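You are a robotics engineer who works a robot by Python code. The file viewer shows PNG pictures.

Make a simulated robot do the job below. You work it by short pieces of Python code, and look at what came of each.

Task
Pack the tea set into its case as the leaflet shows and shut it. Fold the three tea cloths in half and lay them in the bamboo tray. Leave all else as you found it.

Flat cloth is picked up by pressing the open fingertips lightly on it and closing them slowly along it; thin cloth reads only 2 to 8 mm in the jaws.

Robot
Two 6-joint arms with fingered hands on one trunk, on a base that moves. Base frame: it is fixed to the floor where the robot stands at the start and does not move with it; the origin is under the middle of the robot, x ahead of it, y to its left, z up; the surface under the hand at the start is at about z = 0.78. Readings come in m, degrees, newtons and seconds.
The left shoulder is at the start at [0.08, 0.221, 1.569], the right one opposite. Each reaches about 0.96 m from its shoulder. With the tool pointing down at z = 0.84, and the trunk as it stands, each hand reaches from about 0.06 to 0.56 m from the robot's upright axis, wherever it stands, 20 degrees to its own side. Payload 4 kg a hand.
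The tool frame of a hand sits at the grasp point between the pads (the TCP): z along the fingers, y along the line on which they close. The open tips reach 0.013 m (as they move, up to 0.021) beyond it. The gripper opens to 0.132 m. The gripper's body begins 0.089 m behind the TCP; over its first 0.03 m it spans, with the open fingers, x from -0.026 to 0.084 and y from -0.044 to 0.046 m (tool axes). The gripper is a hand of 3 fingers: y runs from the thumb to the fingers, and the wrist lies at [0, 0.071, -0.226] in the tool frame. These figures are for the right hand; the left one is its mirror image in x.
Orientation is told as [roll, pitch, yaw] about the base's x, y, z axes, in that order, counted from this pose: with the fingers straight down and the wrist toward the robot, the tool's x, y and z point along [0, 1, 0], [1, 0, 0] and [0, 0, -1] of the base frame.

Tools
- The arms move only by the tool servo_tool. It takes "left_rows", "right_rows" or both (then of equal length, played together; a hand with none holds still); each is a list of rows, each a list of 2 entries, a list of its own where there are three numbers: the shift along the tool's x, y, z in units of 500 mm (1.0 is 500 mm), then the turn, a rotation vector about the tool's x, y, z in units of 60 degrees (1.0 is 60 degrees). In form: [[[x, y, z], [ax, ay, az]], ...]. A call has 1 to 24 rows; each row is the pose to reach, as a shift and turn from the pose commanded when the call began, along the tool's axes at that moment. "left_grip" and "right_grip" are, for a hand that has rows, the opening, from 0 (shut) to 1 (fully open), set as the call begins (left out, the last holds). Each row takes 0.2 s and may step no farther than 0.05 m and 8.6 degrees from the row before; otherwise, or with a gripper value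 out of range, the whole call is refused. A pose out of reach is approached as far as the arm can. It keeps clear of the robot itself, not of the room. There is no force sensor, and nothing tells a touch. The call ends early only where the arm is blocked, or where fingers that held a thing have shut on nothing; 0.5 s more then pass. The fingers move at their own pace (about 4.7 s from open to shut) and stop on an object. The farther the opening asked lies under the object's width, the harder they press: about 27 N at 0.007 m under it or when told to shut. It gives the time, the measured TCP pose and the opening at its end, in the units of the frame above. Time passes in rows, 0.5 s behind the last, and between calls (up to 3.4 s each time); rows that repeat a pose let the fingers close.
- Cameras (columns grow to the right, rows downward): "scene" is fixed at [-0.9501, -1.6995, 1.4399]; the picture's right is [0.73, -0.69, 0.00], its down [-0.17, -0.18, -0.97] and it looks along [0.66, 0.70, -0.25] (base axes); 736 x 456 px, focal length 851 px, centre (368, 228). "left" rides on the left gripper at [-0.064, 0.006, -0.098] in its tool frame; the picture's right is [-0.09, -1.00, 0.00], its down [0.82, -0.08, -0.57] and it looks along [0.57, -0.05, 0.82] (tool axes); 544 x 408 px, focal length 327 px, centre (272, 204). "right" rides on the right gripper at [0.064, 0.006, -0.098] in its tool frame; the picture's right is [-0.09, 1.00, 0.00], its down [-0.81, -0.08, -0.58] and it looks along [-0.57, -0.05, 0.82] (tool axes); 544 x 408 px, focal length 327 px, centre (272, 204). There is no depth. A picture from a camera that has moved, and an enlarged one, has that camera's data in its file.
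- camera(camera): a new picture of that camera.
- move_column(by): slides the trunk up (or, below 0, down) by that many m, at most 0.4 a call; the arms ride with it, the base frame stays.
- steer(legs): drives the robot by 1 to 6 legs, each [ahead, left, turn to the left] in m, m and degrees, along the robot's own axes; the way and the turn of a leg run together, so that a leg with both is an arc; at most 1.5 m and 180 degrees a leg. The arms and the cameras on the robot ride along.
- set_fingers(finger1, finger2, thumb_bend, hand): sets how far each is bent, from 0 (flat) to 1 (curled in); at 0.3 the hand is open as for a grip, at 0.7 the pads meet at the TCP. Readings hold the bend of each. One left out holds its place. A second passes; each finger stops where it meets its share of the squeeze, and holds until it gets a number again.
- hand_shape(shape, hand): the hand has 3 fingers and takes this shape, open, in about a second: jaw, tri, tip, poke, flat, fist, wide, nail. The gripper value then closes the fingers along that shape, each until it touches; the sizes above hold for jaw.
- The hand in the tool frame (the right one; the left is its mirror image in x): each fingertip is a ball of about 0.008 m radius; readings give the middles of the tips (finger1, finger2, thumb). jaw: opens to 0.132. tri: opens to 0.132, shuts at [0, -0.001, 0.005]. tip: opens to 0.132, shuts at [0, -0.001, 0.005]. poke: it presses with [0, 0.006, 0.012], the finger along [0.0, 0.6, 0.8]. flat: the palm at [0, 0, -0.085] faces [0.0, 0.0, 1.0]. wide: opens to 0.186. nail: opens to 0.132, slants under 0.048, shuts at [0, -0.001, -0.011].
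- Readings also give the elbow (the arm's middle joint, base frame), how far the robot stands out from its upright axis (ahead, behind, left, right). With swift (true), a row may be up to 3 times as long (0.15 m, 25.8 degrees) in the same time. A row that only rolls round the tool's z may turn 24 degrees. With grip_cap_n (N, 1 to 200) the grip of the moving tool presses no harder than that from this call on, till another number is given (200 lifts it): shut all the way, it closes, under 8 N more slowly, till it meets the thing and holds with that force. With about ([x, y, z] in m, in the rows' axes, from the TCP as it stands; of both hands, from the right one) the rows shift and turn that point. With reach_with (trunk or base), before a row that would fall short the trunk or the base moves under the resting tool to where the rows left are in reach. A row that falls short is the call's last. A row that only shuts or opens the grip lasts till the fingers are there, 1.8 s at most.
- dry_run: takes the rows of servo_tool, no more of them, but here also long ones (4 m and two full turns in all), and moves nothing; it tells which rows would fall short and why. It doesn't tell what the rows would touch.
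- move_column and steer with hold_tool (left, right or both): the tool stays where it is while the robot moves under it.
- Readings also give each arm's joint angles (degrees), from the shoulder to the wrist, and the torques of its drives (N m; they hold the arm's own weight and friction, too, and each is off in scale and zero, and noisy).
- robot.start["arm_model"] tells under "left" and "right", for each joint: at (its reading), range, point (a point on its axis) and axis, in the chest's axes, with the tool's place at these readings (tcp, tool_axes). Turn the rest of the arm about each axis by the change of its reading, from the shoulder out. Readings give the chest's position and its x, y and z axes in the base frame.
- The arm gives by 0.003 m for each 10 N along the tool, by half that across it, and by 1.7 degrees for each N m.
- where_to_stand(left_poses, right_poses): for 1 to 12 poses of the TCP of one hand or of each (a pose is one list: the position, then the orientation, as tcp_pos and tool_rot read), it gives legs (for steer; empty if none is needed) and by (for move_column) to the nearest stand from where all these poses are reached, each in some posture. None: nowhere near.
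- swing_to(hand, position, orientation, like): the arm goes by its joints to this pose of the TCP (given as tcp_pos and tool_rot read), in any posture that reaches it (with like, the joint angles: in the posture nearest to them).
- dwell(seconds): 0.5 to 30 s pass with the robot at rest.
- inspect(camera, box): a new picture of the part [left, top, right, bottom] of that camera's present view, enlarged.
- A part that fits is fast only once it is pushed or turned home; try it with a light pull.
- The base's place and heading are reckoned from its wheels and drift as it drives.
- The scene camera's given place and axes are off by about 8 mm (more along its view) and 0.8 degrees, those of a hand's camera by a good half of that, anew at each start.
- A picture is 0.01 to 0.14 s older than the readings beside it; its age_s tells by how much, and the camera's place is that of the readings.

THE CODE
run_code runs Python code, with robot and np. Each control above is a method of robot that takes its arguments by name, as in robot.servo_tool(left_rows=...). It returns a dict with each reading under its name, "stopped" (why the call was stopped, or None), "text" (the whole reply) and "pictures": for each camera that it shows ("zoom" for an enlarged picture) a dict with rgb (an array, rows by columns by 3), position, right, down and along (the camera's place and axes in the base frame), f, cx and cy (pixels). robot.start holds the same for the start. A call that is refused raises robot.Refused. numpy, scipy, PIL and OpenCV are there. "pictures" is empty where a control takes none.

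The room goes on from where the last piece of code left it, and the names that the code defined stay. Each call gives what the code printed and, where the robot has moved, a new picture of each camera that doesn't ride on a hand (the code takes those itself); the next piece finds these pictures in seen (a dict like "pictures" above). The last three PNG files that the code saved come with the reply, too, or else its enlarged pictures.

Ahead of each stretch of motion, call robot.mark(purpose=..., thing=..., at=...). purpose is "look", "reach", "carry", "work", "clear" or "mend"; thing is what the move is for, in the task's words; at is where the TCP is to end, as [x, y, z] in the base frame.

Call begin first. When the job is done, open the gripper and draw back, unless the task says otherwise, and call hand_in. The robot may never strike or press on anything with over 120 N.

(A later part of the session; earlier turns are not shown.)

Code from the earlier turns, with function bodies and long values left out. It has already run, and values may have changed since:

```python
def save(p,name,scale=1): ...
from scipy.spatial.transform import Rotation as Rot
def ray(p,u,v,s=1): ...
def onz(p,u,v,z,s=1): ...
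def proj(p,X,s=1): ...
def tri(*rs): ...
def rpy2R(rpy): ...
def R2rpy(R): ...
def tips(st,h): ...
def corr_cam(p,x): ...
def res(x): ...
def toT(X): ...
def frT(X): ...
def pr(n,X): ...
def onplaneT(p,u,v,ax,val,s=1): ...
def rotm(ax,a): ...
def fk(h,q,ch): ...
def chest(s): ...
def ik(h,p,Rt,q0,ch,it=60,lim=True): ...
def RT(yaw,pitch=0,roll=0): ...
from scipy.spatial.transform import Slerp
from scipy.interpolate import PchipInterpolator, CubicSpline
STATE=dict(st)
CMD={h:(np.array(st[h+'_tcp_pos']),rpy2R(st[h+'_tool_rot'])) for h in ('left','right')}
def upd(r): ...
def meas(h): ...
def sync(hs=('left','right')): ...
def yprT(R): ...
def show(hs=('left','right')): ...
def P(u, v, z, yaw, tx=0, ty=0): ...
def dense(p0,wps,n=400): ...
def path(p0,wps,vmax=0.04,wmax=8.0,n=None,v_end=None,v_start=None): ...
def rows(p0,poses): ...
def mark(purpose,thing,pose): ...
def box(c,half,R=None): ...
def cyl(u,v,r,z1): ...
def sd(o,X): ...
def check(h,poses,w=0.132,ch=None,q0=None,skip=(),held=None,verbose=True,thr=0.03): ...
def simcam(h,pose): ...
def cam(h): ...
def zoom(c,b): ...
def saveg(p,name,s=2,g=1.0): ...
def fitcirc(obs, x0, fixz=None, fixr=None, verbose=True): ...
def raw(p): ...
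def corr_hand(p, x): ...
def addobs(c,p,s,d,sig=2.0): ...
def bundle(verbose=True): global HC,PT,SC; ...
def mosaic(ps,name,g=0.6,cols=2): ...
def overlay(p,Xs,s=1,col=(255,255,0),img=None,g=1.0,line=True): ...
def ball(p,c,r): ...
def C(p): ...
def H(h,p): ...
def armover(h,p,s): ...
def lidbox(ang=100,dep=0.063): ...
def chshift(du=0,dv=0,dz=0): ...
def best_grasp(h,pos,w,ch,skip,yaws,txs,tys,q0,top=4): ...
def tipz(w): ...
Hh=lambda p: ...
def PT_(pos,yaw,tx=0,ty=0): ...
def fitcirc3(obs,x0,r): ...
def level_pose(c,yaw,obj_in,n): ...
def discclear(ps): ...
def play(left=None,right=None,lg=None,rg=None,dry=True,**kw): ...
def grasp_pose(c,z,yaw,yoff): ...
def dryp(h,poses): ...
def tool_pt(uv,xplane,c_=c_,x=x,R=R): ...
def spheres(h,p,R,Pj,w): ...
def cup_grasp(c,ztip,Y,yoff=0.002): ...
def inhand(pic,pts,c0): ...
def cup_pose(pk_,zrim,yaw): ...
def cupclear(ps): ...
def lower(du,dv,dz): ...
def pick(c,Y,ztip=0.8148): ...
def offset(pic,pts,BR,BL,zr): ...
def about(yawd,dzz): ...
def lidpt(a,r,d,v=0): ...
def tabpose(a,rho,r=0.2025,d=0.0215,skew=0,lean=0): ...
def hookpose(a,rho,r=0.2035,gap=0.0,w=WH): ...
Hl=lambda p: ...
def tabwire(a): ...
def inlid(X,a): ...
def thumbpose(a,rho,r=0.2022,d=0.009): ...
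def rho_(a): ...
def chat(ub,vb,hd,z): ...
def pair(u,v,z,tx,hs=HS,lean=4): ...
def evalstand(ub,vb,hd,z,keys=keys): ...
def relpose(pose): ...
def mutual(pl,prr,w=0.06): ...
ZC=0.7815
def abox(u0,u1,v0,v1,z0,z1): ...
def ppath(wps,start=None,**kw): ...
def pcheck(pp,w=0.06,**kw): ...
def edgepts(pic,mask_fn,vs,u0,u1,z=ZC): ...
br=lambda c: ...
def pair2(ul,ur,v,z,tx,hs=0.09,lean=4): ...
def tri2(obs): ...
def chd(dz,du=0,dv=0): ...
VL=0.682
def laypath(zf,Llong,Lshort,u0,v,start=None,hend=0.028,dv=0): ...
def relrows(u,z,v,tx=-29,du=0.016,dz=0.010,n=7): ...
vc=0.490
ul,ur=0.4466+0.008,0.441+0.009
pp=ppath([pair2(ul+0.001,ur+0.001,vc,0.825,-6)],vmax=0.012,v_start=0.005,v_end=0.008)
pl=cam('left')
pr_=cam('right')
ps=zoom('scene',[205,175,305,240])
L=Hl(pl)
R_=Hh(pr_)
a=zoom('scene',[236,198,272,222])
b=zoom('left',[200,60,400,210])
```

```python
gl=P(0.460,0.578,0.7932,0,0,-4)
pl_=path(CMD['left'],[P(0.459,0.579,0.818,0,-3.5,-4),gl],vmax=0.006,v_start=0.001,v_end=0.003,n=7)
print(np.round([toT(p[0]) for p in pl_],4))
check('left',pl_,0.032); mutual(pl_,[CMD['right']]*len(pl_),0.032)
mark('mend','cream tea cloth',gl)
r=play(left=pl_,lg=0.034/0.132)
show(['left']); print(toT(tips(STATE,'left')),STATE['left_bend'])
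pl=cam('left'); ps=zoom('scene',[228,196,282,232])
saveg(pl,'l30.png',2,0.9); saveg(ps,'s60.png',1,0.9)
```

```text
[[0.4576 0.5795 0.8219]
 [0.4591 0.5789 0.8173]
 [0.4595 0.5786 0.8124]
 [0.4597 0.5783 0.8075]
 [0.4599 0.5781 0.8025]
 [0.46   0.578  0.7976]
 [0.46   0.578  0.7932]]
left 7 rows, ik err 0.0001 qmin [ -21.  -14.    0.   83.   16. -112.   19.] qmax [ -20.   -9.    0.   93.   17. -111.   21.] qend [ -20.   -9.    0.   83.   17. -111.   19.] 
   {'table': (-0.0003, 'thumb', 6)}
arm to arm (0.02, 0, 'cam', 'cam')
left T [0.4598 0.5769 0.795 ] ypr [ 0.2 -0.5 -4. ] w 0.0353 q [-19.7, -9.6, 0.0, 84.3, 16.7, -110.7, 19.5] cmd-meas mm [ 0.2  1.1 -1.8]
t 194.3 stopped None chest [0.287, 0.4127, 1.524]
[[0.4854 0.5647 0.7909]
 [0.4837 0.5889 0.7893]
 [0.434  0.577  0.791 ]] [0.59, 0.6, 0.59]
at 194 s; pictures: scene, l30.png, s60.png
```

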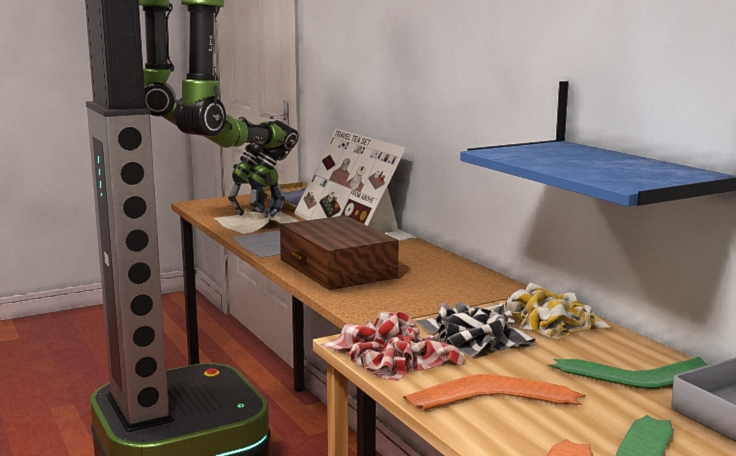

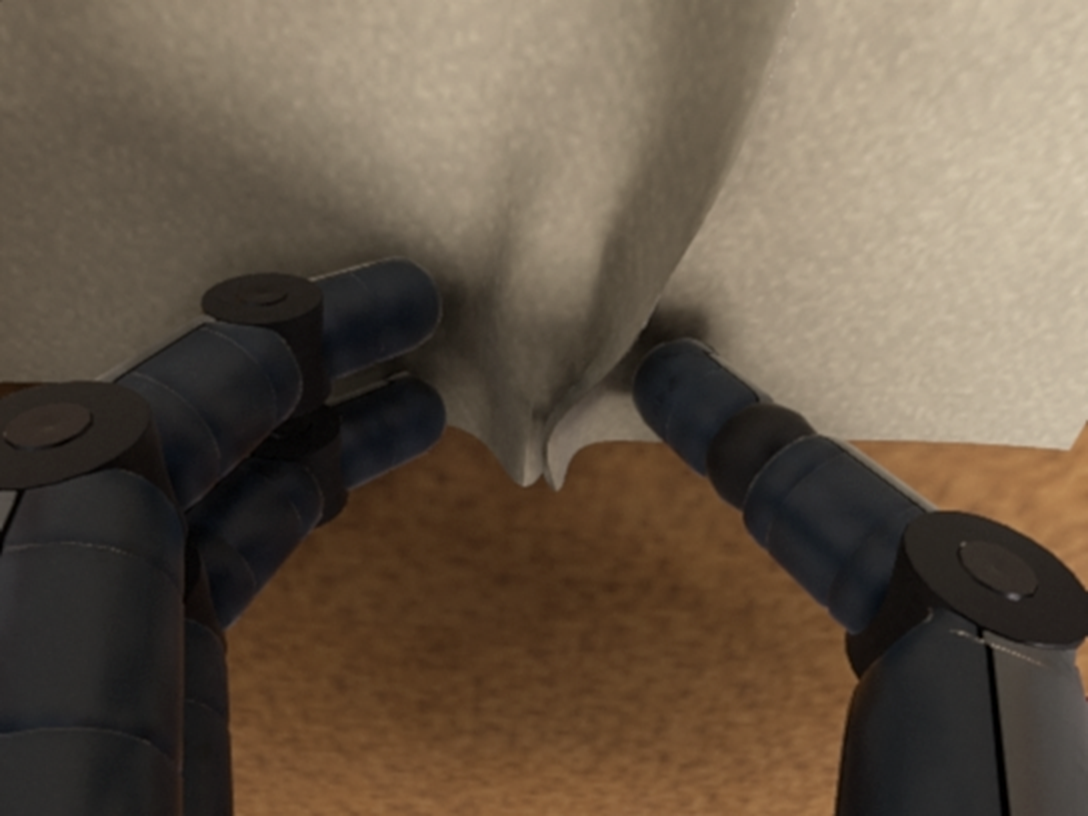

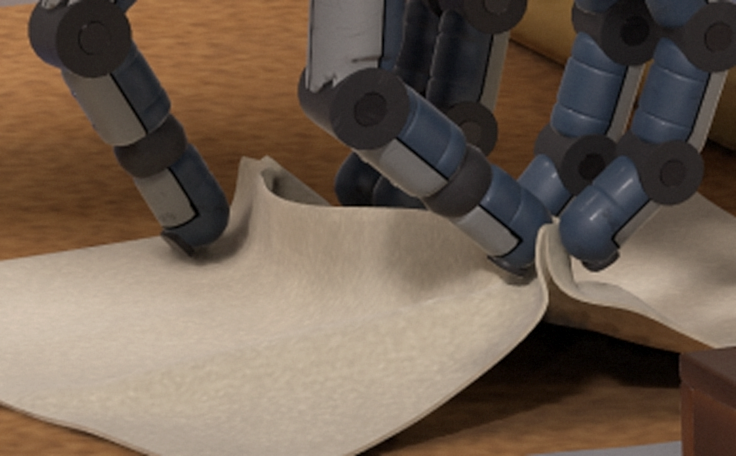

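```python
ss=np.clip((np.arange(1,11)-1)/6,0,1)
pl_=[P(0.460+0.008*s,0.578,0.7932,0,0,-4) for s in ss]
mark('mend','cream tea cloth',pl_[-1])
r=play(left=pl_,lg=0,grip_cap_n=27)
show(['left']); print(toT(tips(STATE,'left')),STATE['left_bend'])
pl=cam('left'); ps=zoom('scene',[228,196,282,232])
saveg(pl,'l31.png',2,0.8); saveg(ps,'s61.png',1,0.9)
```

```text
left T [0.4656 0.5766 0.7946] ypr [ 0.1 -0.1 -4.1] w 0.0 q [-19.2, -8.5, 0.0, 83.1, 16.6, -111.2, 19.0] cmd-meas mm [ 2.4  1.4 -1.4]
t 198.5 stopped None chest [0.2866, 0.4129, 1.5239]
[[0.4698 0.5643 0.7897]
 [0.4756 0.5885 0.7926]
 [0.4612 0.5761 0.7915]] [0.71, 0.7, 0.71]
at 199 s; pictures: scene, l31.png, s61.png
```

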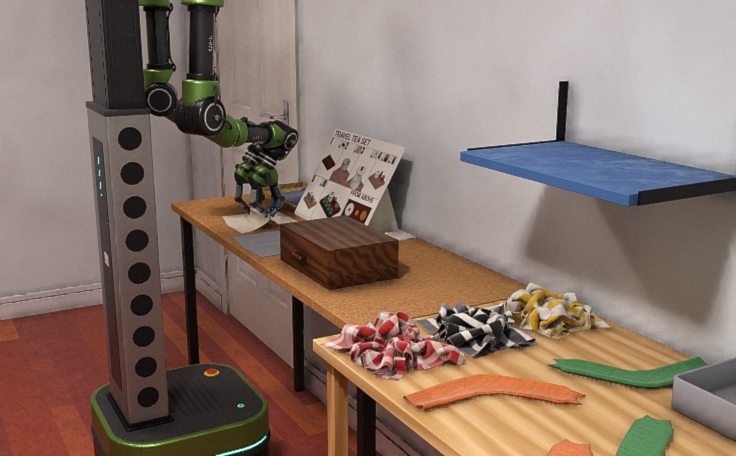

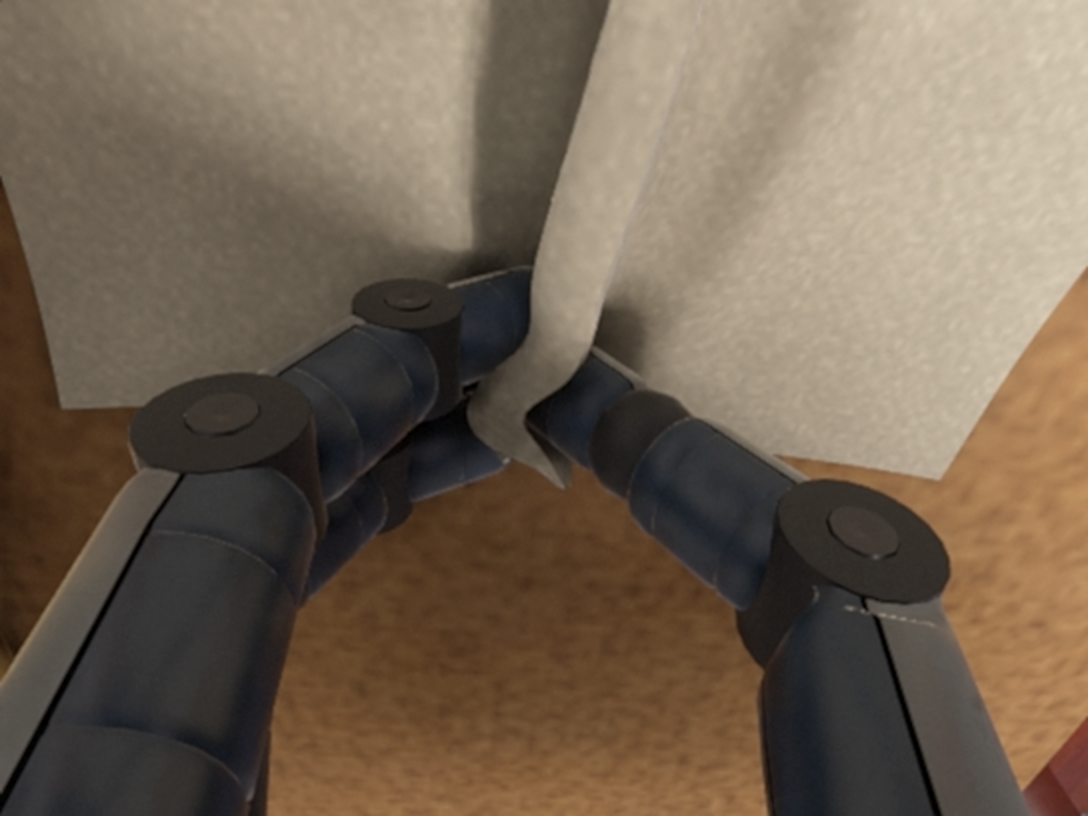

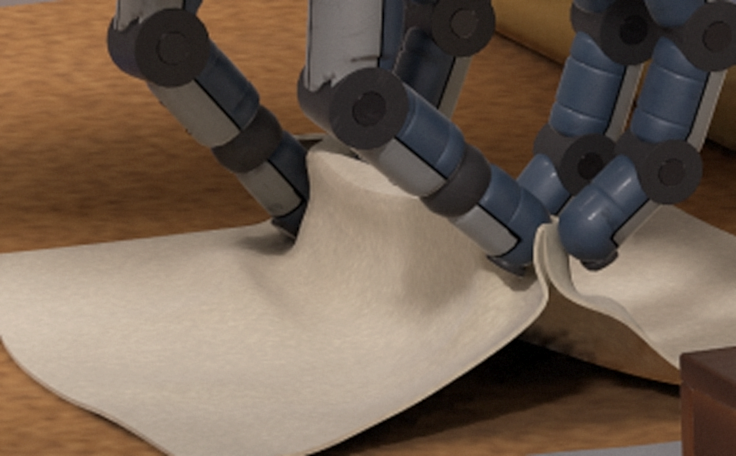

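```python
L=Hl(pl); print('NL',toT(onz(L,940,479,ZC,2)),'FL',toT(onz(L,61,408,ZC,2)))
def pair3(u,v,z,tx,dzl=0,dul=0,hs=0.089,lean=4):
    return dict(left=P(u+dul,v+hs,z+dzl,0,tx,-lean),right=P(u,v-hs,z,0,tx,lean))
vc=0.489
pp=ppath([pair3(0.454,vc,0.85,-11,-0.021,0.011),pair3(0.460,vc+0.002,0.895,-21,-0.016,0.004),pair3(0.482,vc+0.035,0.94,-30,-0.015),pair3(0.535,0.64,0.952,-34,-0.015)],vmax=0.024,v_start=0.006,v_end=0.008)
pcheck(pp,0.005)
print(robot.dry_run(left_rows=rows(CMD['left'],pp['left']),right_rows=rows(CMD['right'],pp['right']))['text'])
print([round(float(np.linalg.norm(a[0]-b[0])),4) for a,b in zip(pp['left'],pp['right'])])
```

```text
NL [0.3761 0.5971 0.7815] FL [0.5594 0.596  0.7815]
left 13 rows, ik err 0.0 qmin [ -26.  -29.    0.   87.    2. -110.  -14.] qmax [  13.  -10.    0.  122.   16. -101.   26.] qend [  13.  -24.    0.  120.    2. -103.  -14.] 
   {'table': (0.0098, 'thumb', 0)}
right 13 rows, ik err 0.0002 qmin [ -52.  -22.    0.   97.    7. -109.   28.] qmax [ -28.   -3.    0.  118.   19. -102.   52.] qend [ -52.   -3.    0.  105.    7. -102.   52.] 
   {}
arm to arm (0.014, 6, 'cam', 'cam')
every row is in reach
left fingertips at the last pose, as now bent (base frame): [[0.706, 0.552, 0.936], [0.715, 0.574, 0.942], [0.702, 0.565, 0.933]]
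right fingertips at the last pose, as now bent (base frame): [[0.667, 0.404, 0.951], [0.665, 0.379, 0.958], [0.657, 0.394, 0.951]]
[0.1813, 0.1807, 0.18, 0.179, 0.1752, 0.1737, 0.1729, 0.174, 0.175, 0.1759, 0.1769, 0.1781, 0.1786]
at 199 s; pictures: scene
```

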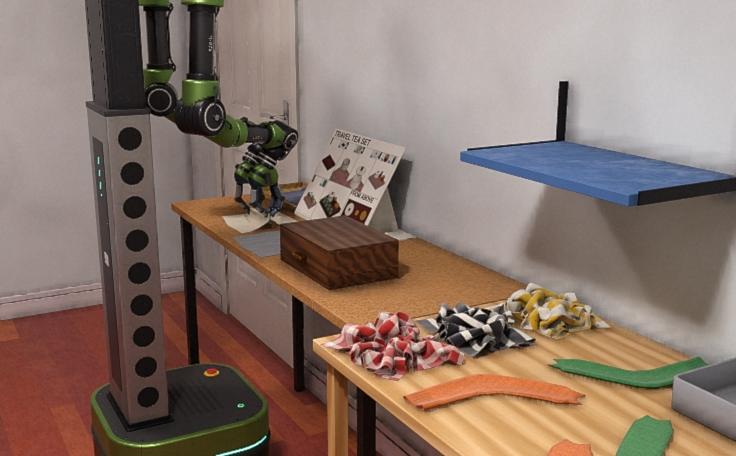

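```python
def ppath(wps,start=None,vmax=0.04,wmax=7.5,v_start=0.012,v_end=0.012,n=None,M=500):
    start=start or CMD; HH=('left','right'); W=[start]+list(wps); d=[0]
    for a,b in zip(W[:-1],W[1:]):
        d.append(d[-1]+max(max(np.hypot(np.linalg.norm(b[h][0]-a[h][0]),0.003*np.degrees(Rot.from_matrix(b[h][1]@a[h][1].T).magnitude())) for h in HH),1e-5))
    d=np.array(d); s=np.linspace(0,d[-1],M)
    fx={h:PchipInterpolator(d,toT(np.array([w[h][0] for w in W]))) for h in HH}; fr={h:Slerp(d,Rot.from_matrix(np.array([w[h][1] for w in W]))) for h in HH}
    s=np.clip(s,0,d[-1])
    dl=np.max([np.linalg.norm(np.diff(fx[h](s),axis=0),axis=1) for h in HH],axis=0)
    da=np.max([np.degrees((fr[h](s)[1:]*fr[h](s)[:-1].inv()).magnitude()) for h in HH],axis=0)
    Lc=np.r_[0,np.cumsum(dl)]; Lm=(Lc[1:]+Lc[:-1])/2
    v=np.minimum(np.minimum(vmax,np.sqrt(v_end**2+2*0.008*(Lc[-1]-Lm))),np.sqrt(v_start**2+2*0.010*Lm))
    c=np.r_[0,np.cumsum(np.maximum(np.maximum(dl/v,da/wmax),1e-9))]
    N_=max(int(np.ceil(c[-1]-1e-6)),1,n or 0); ss=np.clip(np.interp(np.linspace(0,c[-1],N_+1)[1:],c,s),0,d[-1])
    return {h:[(frT(fx[h](t)),fr[h](t).as_matrix()) for t in ss] for h in HH}
pp=ppath([pair3(0.454,vc,0.85,-11,-0.023,0.011),pair3(0.460,vc+0.002,0.895,-21,-0.019,0.004),pair3(0.482,vc+0.035,0.94,-30,-0.018),pair3(0.535,0.64,0.952,-34,-0.018)],vmax=0.024,v_start=0.006,v_end=0.008)
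pcheck(pp,0.005)
print([round(float(np.linalg.norm(a[0]-b[0])),4) for a,b in zip(pp['left'],pp['right'])])
mark('carry','cream tea cloth',pair(0.69,VL,0.82,-29,hs=0.089)['left'])
r=play(left=pp['left'],right=pp['right'])
show()
pl=cam('left'); pr_=cam('right'); ps=zoom('scene',[220,130,330,220])
saveg(pl,'l32.png',2,0.8); saveg(pr_,'r62.png',2,0.8); saveg(ps,'s62.png',1,0.9)
```

```text
left 13 rows, ik err 0.0 qmin [ -26.  -29.    0.   87.    2. -110.  -14.] qmax [  13.  -11.    0.  122.   16. -100.   26.] qend [  13.  -24.    0.  119.    2. -102.  -14.] 
   {'table': (0.0097, 'thumb', 0)}
right 13 rows, ik err 0.0001 qmin [ -52.  -22.    0.   96.    7. -109.   28.] qmax [ -28.   -3.    0.  118.   19. -102.   52.] qend [ -52.   -3.    0.  105.    7. -102.   52.] 
   {}
arm to arm (0.02, 8, 'cam', 'cam')
[0.1809, 0.1799, 0.1794, 0.1791, 0.179, 0.1789, 0.1789, 0.1789, 0.1789, 0.1789, 0.1789, 0.1789, 0.1789]
left T [0.5336 0.7273 0.9345] ypr [  1.4 -34.   -4.1] w 0.0 q [12.9, -25.0, 0.0, 120.2, 2.0, -101.7, -13.4] cmd-meas mm [ 1.4  1.7 -0.5]
right T [0.5333 0.5497 0.9521] ypr [ -1.3 -34.1   4.7] w 0.0007 q [-52.7, -4.1, 0.0, 105.6, 7.1, -102.0, 52.4] cmd-meas mm [ 1.7  1.3 -0.1]
t 202.5 stopped None chest [0.2874, 0.4135, 1.5239]
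at 203 s; pictures: scene, l32.png, r62.png, s62.png
```

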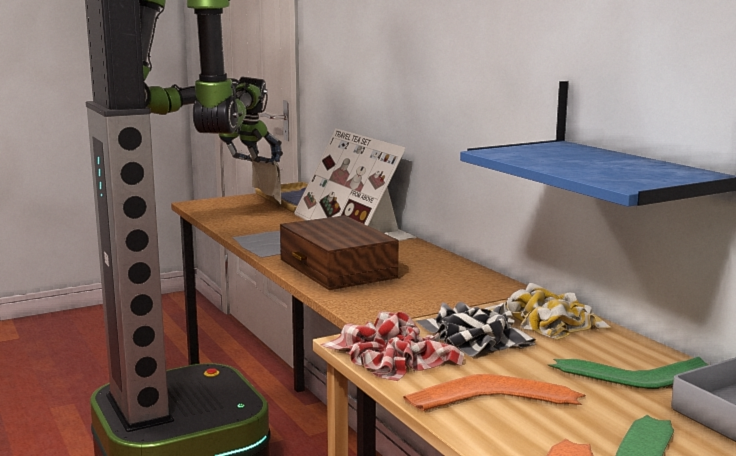

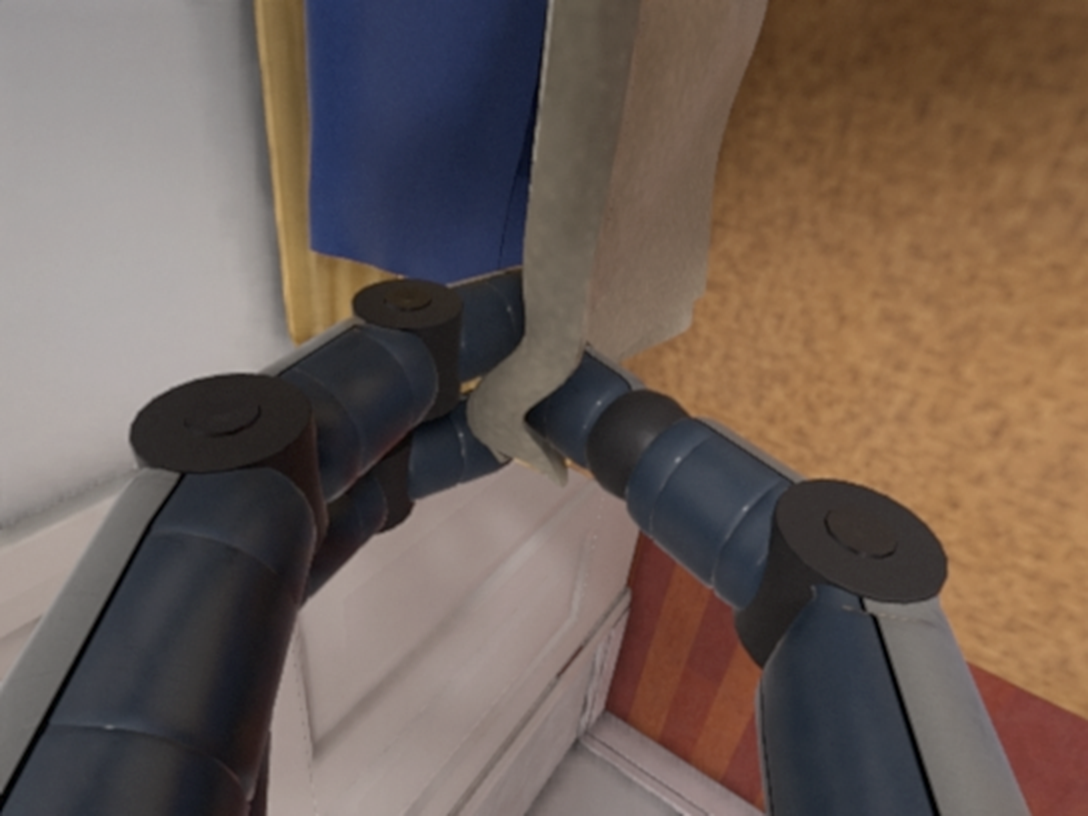

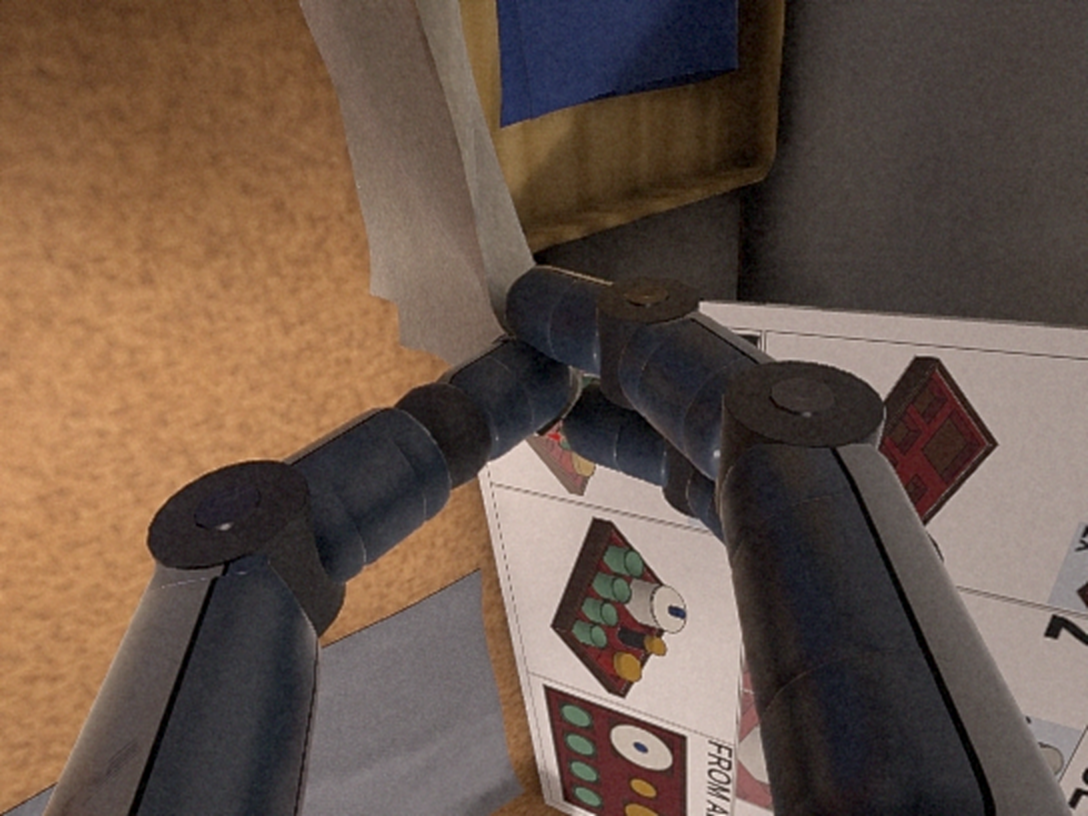

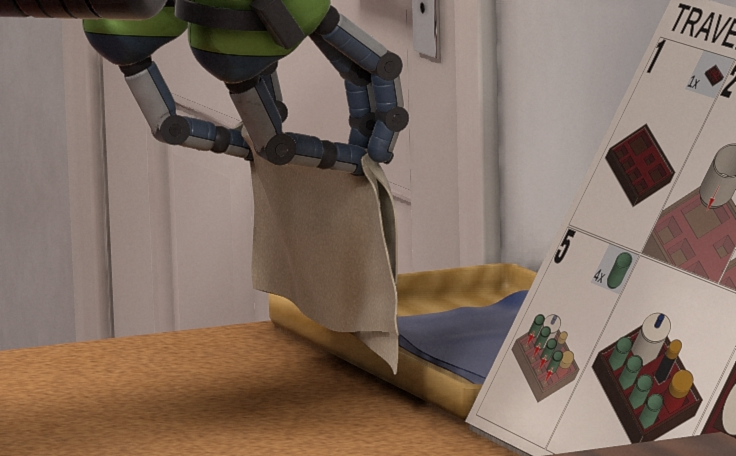

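```python
L=Hl(pl); R_=Hh(pr_)
print('NL',tri2([(L,690,328,2),(ps,252,287,1)]),'FL',tri2([(L,705,292,2),(ps,256,290,1)]))
print('NR',tri2([(R_,400,343,2),(ps,396,331,1)]),'FR',tri2([(R_,371,292,2),(ps,396,376,1)]))
print('blue fold L',[toT(onz(L,310,249,z,2)) for z in (0.79,0.80)],'fold R',[toT(onz(R_,737,68,z,2)) for z in (0.79,0.80)],'bottom R',toT(onz(R_,500,127,0.786,2)))
saveg(zoom('scene',[245,150,295,212]),'a.png',1,0.7); saveg(zoom('right',[230,0,390,100]),'b.png',2,0.5); saveg(zoom('scene',[275,178,305,200]),'c.png',1,0.7)
```

```text
NL (array([0.542 , 0.7522, 0.8286]), [0.0002, 0.0002]) FL (array([0.5398, 0.7391, 0.8293]), [0.0003, 0.0003])
NR (array([0.5451, 0.5183, 0.845 ]), [0.0002, 0.0002]) FR (array([0.5487, 0.5276, 0.8141]), [0.0001, 0.0001])
blue fold L [array([0.7742, 0.7996, 0.79  ]), array([0.7615, 0.7939, 0.8   ])] fold R [array([0.7677, 0.5737, 0.79  ]), array([0.7564, 0.575 , 0.8   ])] bottom R [0.6287 0.5694 0.786 ]
at 203 s; pictures: a.png, b.png, c.png
```

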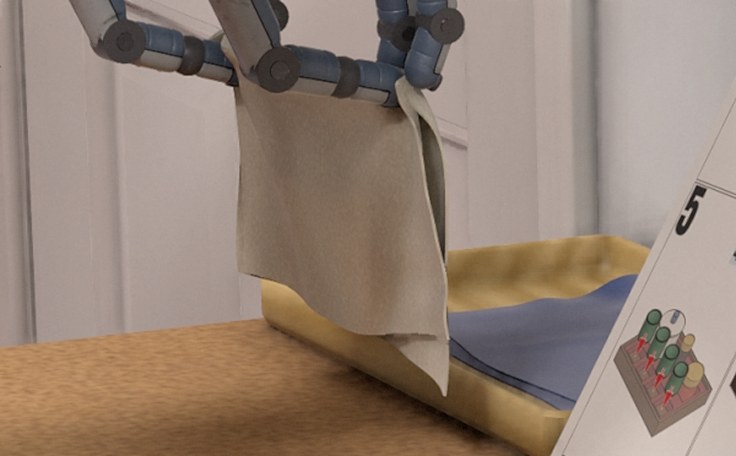

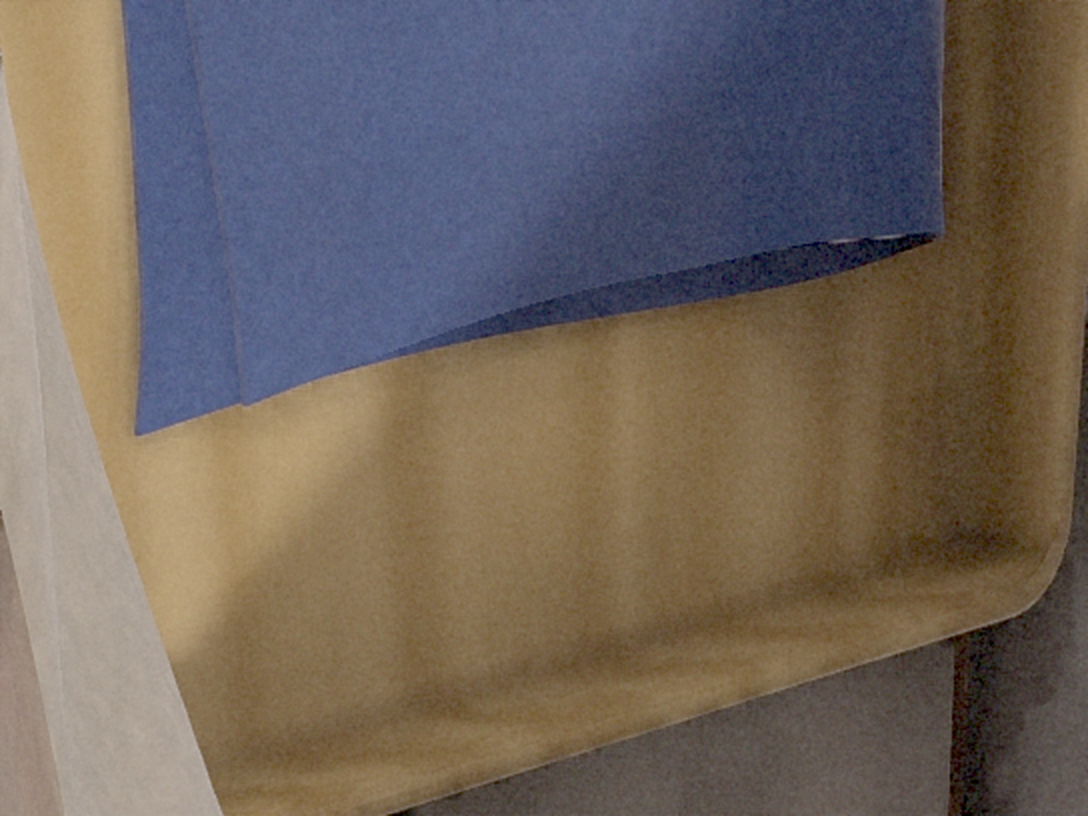

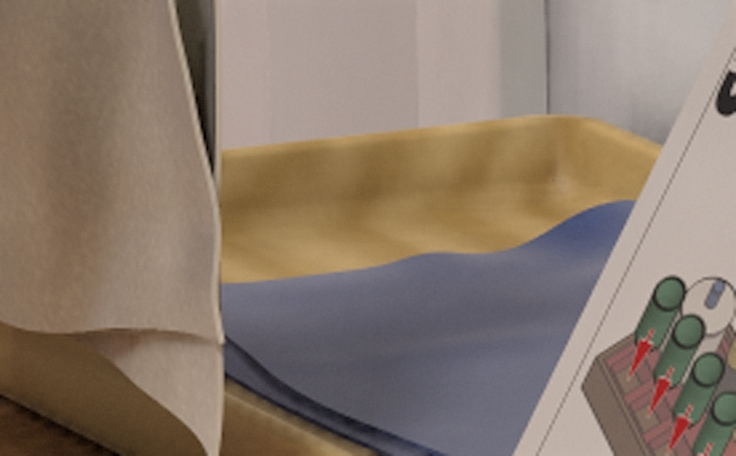

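```python
wl=[pair3(0.575,0.676,0.954,-33.5,-0.008),pair3(0.596,VL,0.945,-33,-0.002),pair3(0.600,VL,0.925,-33)]
p1=ppath(wl,vmax=0.02,v_start=0.008,v_end=0.007)
e1={h:p1[h][-1] for h in p1}
p2=ppath([pair3(0.611,VL,0.912,-32.5),pair3(0.614,VL,0.895,-32),pair3(0.628,VL,0.880,-31.5),pair3(0.665,VL,0.842,-30),pair3(0.692,VL,0.817,-29)],start=e1,vmax=0.011,v_start=0.007,v_end=0.005)
pp={h:p1[h]+p2[h] for h in p1}
pcheck(pp,0.005)
print(np.round([toT(p[0]) for p in pp['right']],3)[:, [0,2]].tolist())
mark('carry','cream tea cloth',pp['left'][-1])
r=play(left=pp['left'],right=pp['right'])
show()
pl=cam('left'); pr_=cam('right'); ps=zoom('scene',[255,168,318,210])
saveg(pl,'l33.png',2,0.8); saveg(pr_,'r63.png',2,0.8); saveg(ps,'s63.png',1,0.8)
```

```text
left 20 rows, ik err 0.0002 qmin [  13.  -23.    0.   72.    1. -108.  -19.] qmax [ 18.   6.   0. 119.   2. -90. -14.] qend [ 13.   6.   0.  72.   1. -90. -14.] 
   {'table': (0.0191, 'thumb', 19), 'tr_floor': (0.0131, 'thumb', 19)}
right 20 rows, ik err 0.0002 qmin [ -52.   -2.    0.   40.    7. -102.   34.] qmax [-39.  28.   0. 103.  10. -75.  52.] qend [-39.  28.   0.  40.  10. -75.  34.] 
   {'table': (0.0191, 'thumb', 19), 'tr_floor': (0.0131, 'thumb', 19)}
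arm to arm (0.017, 4, 'cam', 'cam')
[[0.542, 0.953], [0.555, 0.954], [0.571, 0.954], [0.589, 0.95], [0.599, 0.936], [0.6, 0.925], [0.607, 0.918], [0.612, 0.909], [0.613, 0.899], [0.618, 0.889], [0.626, 0.882], [0.633, 0.875], [0.64, 0.867], [0.648, 0.859], [0.655, 0.852], [0.663, 0.844], [0.67, 0.837], [0.678, 0.83], [0.686, 0.823], [0.692, 0.817]]
left T [0.6913 0.77   0.818 ] ypr [  1.3 -29.   -4.2] w 0.0 q [13.4, 5.3, 0.0, 73.5, 0.8, -90.1, -14.3] cmd-meas mm [ 0.7  1.  -1. ]
right T [0.6913 0.5919 0.8174] ypr [ -1.5 -29.    4.7] w 0.0007 q [-39.6, 26.4, 0.0, 43.1, 10.3, -75.7, 35.0] cmd-meas mm [ 0.7  1.1 -0.4]
t 207.2 stopped None chest [0.2897, 0.4137, 1.5239]
at 208 s; pictures: scene, l33.png, r63.png, s63.png
```

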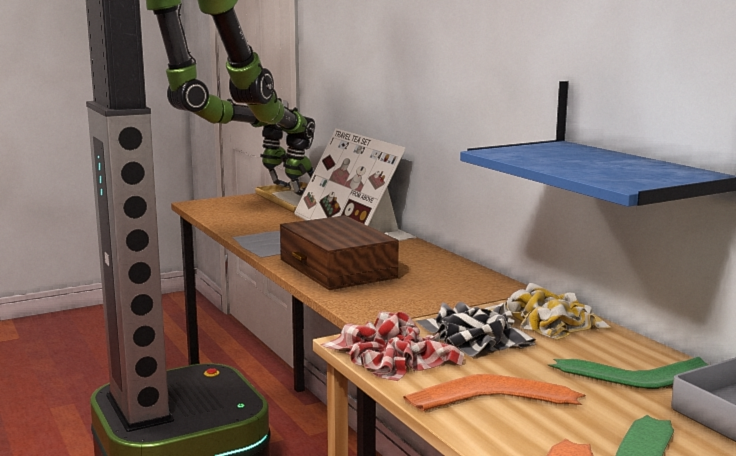

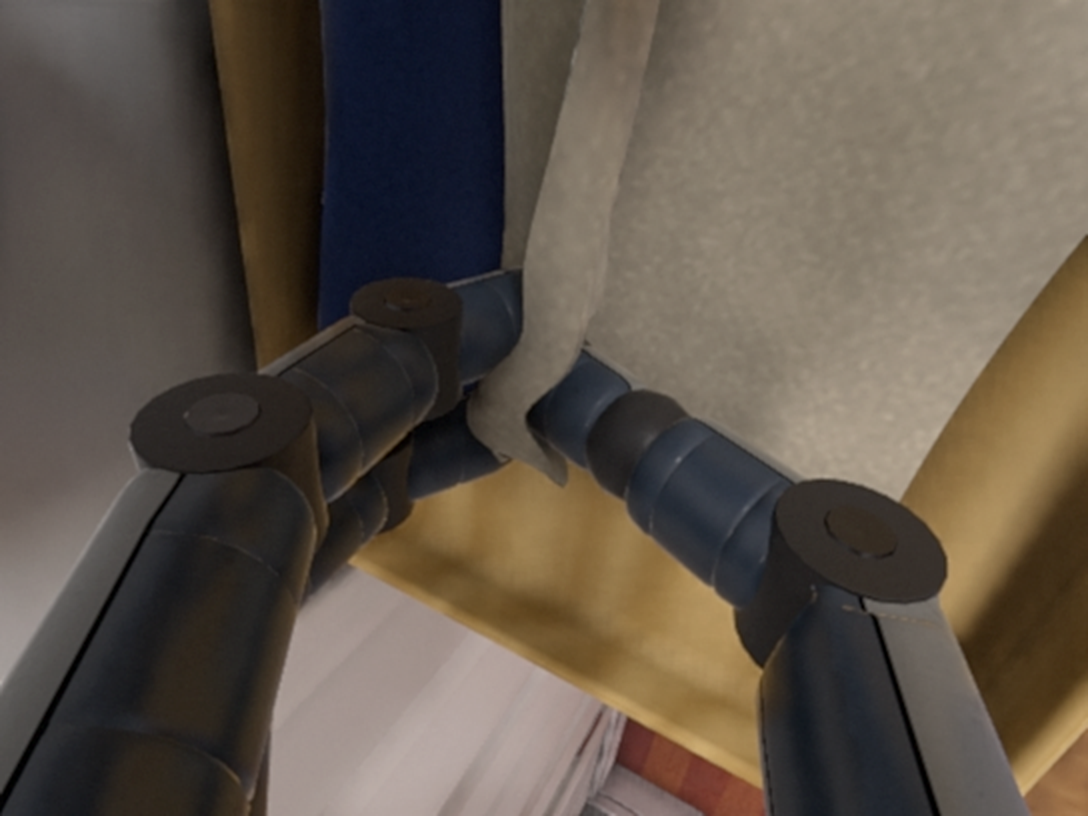

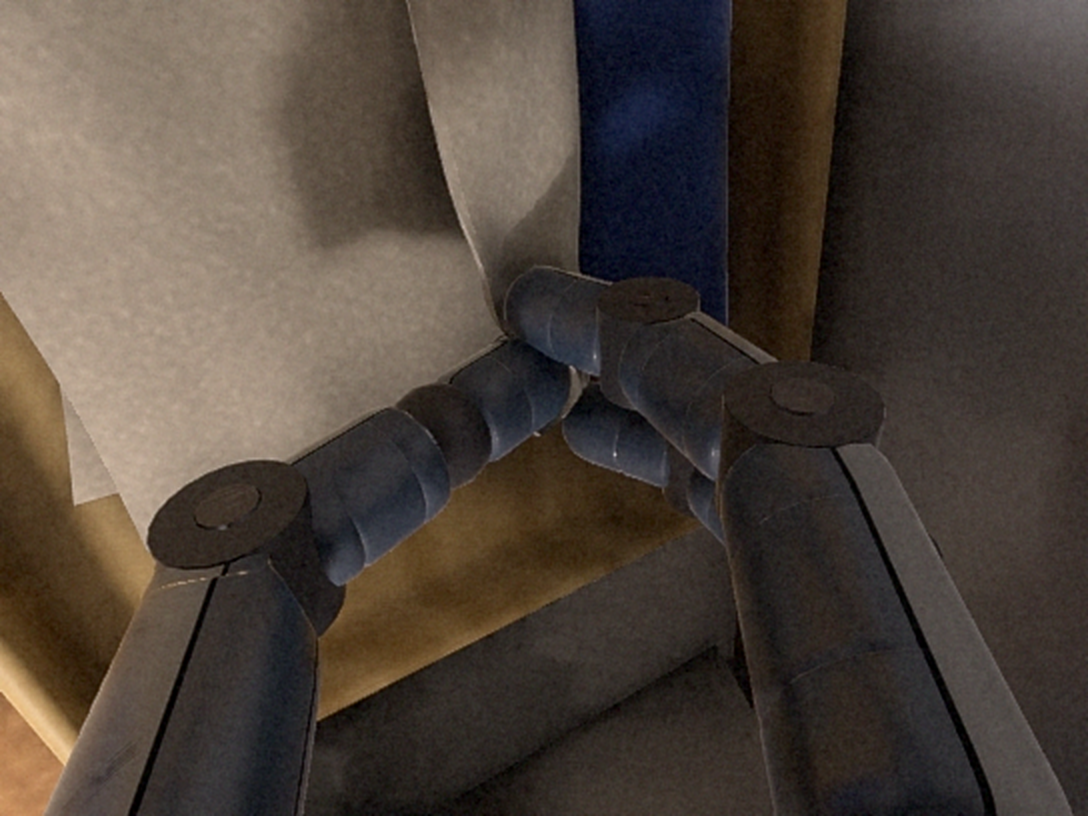

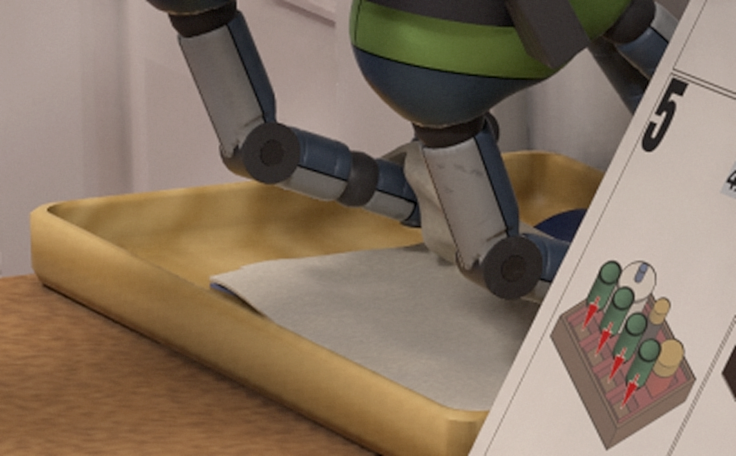

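```python
def relrows(u,z,v,tx=-29,du=0.016,dz=0.010,n=7,hs=0.089,dul=0,dzl=0):
    ss=np.clip((np.arange(1,n+1)-1.0)/(n-1.0),0,1)
    gs=[pair3(u+du*s,v,z+dz*s,tx-2*s,dzl,dul,hs=hs) for s in ss]
    return {h:[g[h] for g in gs] for h in ('left','right')}
pp=relrows(0.692,0.817,VL,du=0.030,dz=0.019,n=9)
pcheck({h:pp[h][-1:] for h in pp},0.046)
mark('clear','cream tea cloth',pp['left'][-1])
r=play(left=pp['left'],right=pp['right'],lg=0.046/0.132,rg=0.046/0.132)
show()
pl=cam('left'); pr_=cam('right'); ps=zoom('scene',[262,172,316,208])
saveg(pl,'l34.png',2,0.8); saveg(pr_,'r64.png',2,0.8); saveg(ps,'s64.png',1,0.8)
```

```text
left 1 rows, ik err 0.0 qmin [ 13.   9.   0.  72.   1. -90. -14.] qmax [ 13.   9.   0.  72.   1. -90. -14.] qend [ 13.   9.   0.  72.   1. -90. -14.] 
   {'wall': (0.0282, 'finger', 0), 'table': (0.0273, 'thumb', 0), 'tr_floor': (0.0213, 'thumb', 0)}
right 1 rows, ik err 0.0 qmin [-38.  30.   0.  40.   9. -75.  34.] qmax [-38.  30.   0.  40.   9. -75.  34.] qend [-38.  30.   0.  40.   9. -75.  34.] 
   {'wall': (0.0282, 'finger', 0), 'table': (0.0273, 'thumb', 0), 'leaf': (0.0273, 'backbox', 0), 'tr_floor': (0.0213, 'thumb', 0)}
arm to arm (0.018, 0, 'cam', 'cam')
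left T [0.721  0.7693 0.837 ] ypr [  1.4 -30.7  -4.2] w 0.0468 q [12.6, 8.2, 0.0, 73.0, 1.4, -90.8, -13.5] cmd-meas mm [ 1.   1.7 -1. ]
right T [0.7203 0.5924 0.8365] ypr [ -1.4 -30.8   4.6] w 0.0457 q [-38.2, 28.9, 0.0, 42.2, 8.8, -76.1, 34.2] cmd-meas mm [ 1.7  0.6 -0.5]
t 210.7 stopped None chest [0.2897, 0.4137, 1.5239]
at 211 s; pictures: scene, l34.png, r64.png, s64.png
```

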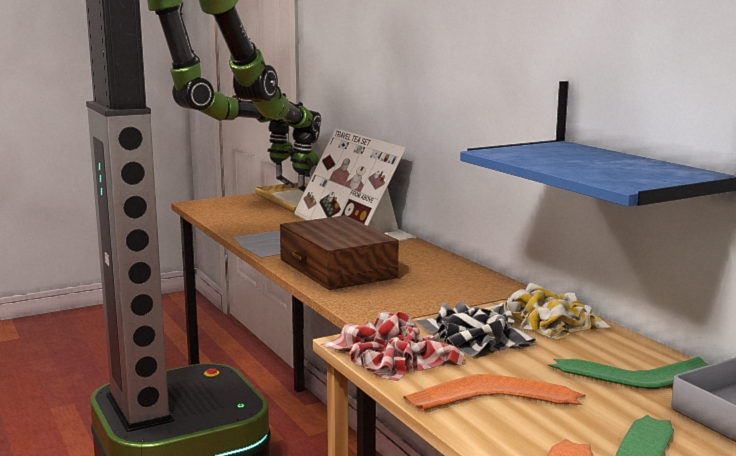

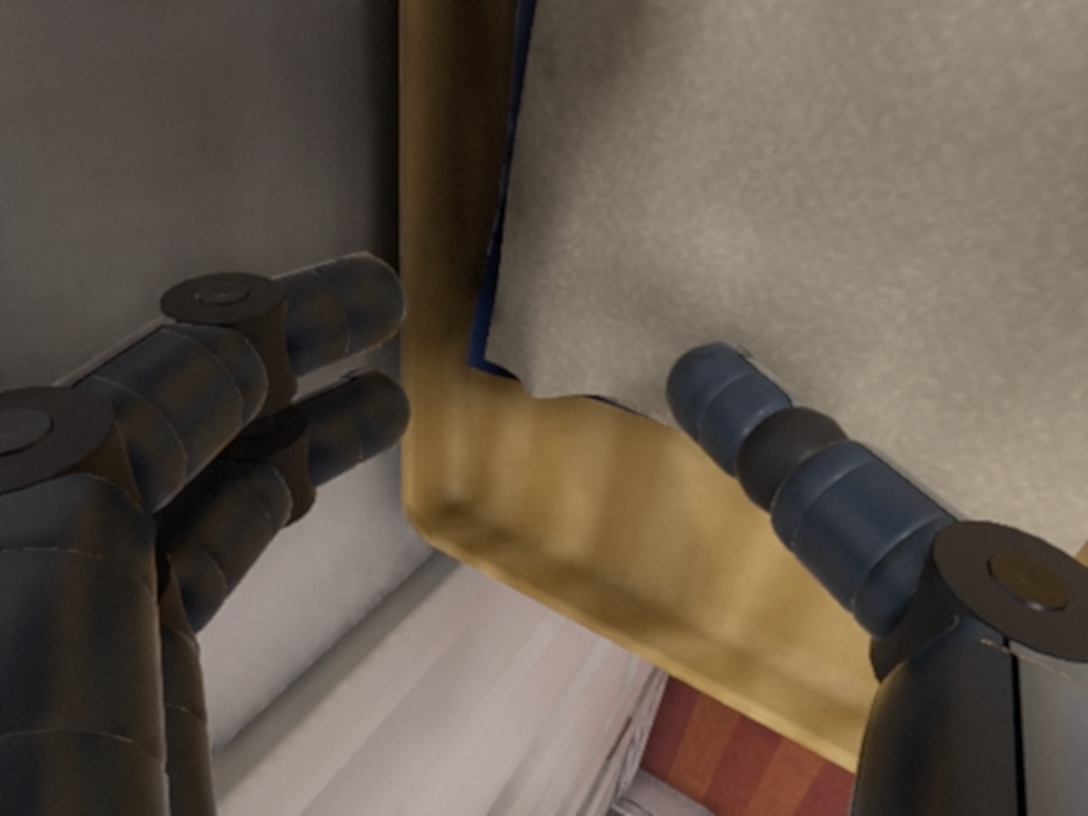

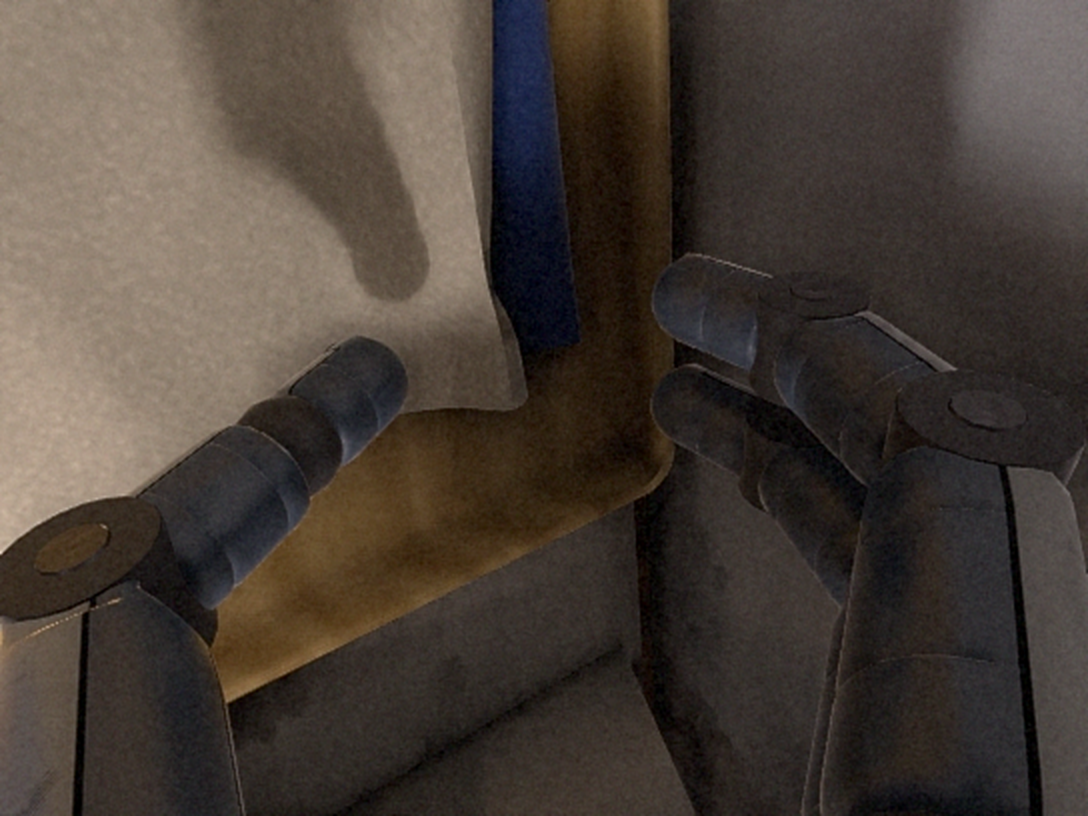

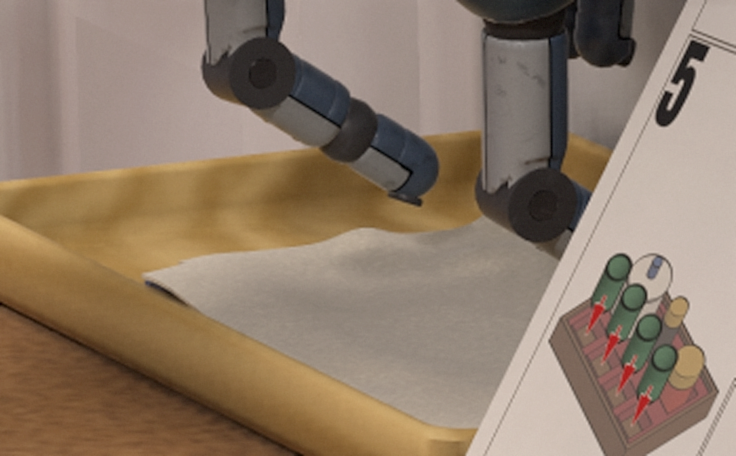

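```python
vc=0.238; ul,ur=0.4467+0.001,0.443+0.001
def pg(du,z,tx,dv=0): return pair2(ul+du,ur+du,vc+dv,z,tx,hs=0.089)
g=pg(0,0.7933,0)
pp=ppath([pair3(0.708,VL,0.858,-31),pair3(0.63,0.672,0.885,-30),pair3(0.515,0.56,0.885,-24),pair3(0.468,0.36,0.868,-17),pg(0.004,0.832,-8,0.014),pg(0,0.806,-1),g],vmax=0.046,v_start=0.008,v_end=0.002)
pcheck(pp,0.052,thr=0.05)
print(np.round([toT(p[0]) for p in pp['right']],3).tolist())
print(robot.dry_run(left_rows=rows(CMD['left'],pp['left']),right_rows=rows(CMD['right'],pp['right']))['text'])
```

```text
left 19 rows, ik err 0.0002 qmin [ -54.  -22.    0.   54.    1. -105.  -15.] qmax [ 14.  15.   0. 111.  33. -92.  53.] qend [-53.  15.   0.  54.  33. -93.  46.] 
   {'wall': (0.0314, 'finger', 0), 'table': (-0.0002, 'thumb', 18), 'tr_floor': (0.0307, 'thumb', 0)}
right 19 rows, ik err 0.0001 qmin [ -45.  -24.    0.   46.  -13. -113.  -28.] qmax [ 25.  27.   0. 110.  13. -79.  44.] qend [  24.  -10.    0.   84.  -13. -112.  -27.] 
   {'wall': (0.0314, 'finger', 0), 'table': (-0.0002, 'thumb', 18), 'case': (0.0333, 'backbox', 18), 'leaf': (0.0296, 'backbox', 0), 'tr_floor': (0.0307, 'thumb', 0)}
arm to arm (0.018, 0, 'cam', 'cam')
[[0.717, 0.593, 0.847], [0.702, 0.593, 0.862], [0.675, 0.59, 0.875], [0.637, 0.585, 0.885], [0.597, 0.568, 0.885], [0.563, 0.54, 0.885], [0.535, 0.506, 0.885], [0.514, 0.468, 0.885], [0.5, 0.426, 0.884], [0.489, 0.384, 0.881], [0.481, 0.341, 0.877], [0.473, 0.298, 0.872], [0.465, 0.255, 0.865], [0.458, 0.215, 0.856], [0.452, 0.183, 0.844], [0.447, 0.16, 0.829], [0.444, 0.15, 0.812], [0.444, 0.149, 0.799], [0.444, 0.149, 0.793]]
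every row is in reach
left fingertips at the last pose, as now bent (base frame): [[0.542, 0.18, 0.789], [0.548, 0.203, 0.787], [0.484, 0.208, 0.789]]
right fingertips at the last pose, as now bent (base frame): [[0.499, 0.033, 0.788], [0.493, 0.01, 0.787], [0.434, 0.038, 0.789]]
at 211 s; pictures: scene
```

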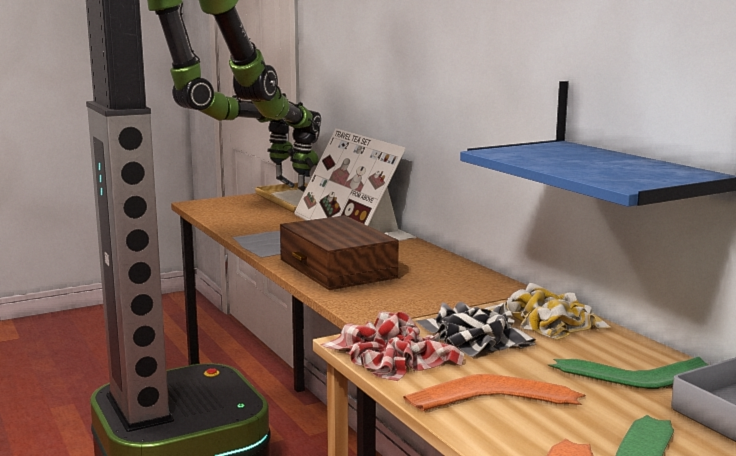

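```python
mark('reach','grey tea cloth',g['left'])
r=play(left=pp['left'],right=pp['right'],lg=0.052/0.132,rg=0.052/0.132)
show()
for h in ('left','right'): print(h,toT(tips(STATE,h)),STATE[h+'_bend'],STATE[h+'_joint torques'])
pl=cam('left'); pr_=cam('right'); ps=zoom('scene',[215,180,335,265])
saveg(pl,'l35.png',2,0.8); saveg(pr_,'r65.png',2,0.8); saveg(ps,'s65.png',1,0.8)
```

```text
left T [0.447  0.3242 0.7951] ypr [ 0.3 -0.6 -3.8] w 0.0522 q [-53.0, 14.8, 0.0, 55.6, 32.8, -93.4, 47.3] cmd-meas mm [ 0.7  2.8 -1.8]
right T [0.443  0.1469 0.7954] ypr [-0.1 -0.4  3.9] w 0.0508 q [24.4, -10.4, 0.0, 85.0, -13.5, -112.1, -26.7] cmd-meas mm [ 1.   2.1 -2.1]
t 215.1 stopped None chest [0.2866, 0.413, 1.5242]
left [[0.4812 0.3124 0.7915]
 [0.4807 0.3358 0.79  ]
 [0.4124 0.3235 0.7908]] [0.54, 0.54, 0.54] [2.0, 13.57, -0.76, 5.04, 0.53, -0.02, 0.03]
right [[0.4775 0.1591 0.7911]
 [0.4768 0.1345 0.7896]
 [0.4093 0.1471 0.7907]] [0.54, 0.54, 0.55] [0.93, 2.38, -0.2, 2.9, -0.16, -0.18, 0.02]
at 215 s; pictures: scene, l35.png, r65.png, s65.png
```

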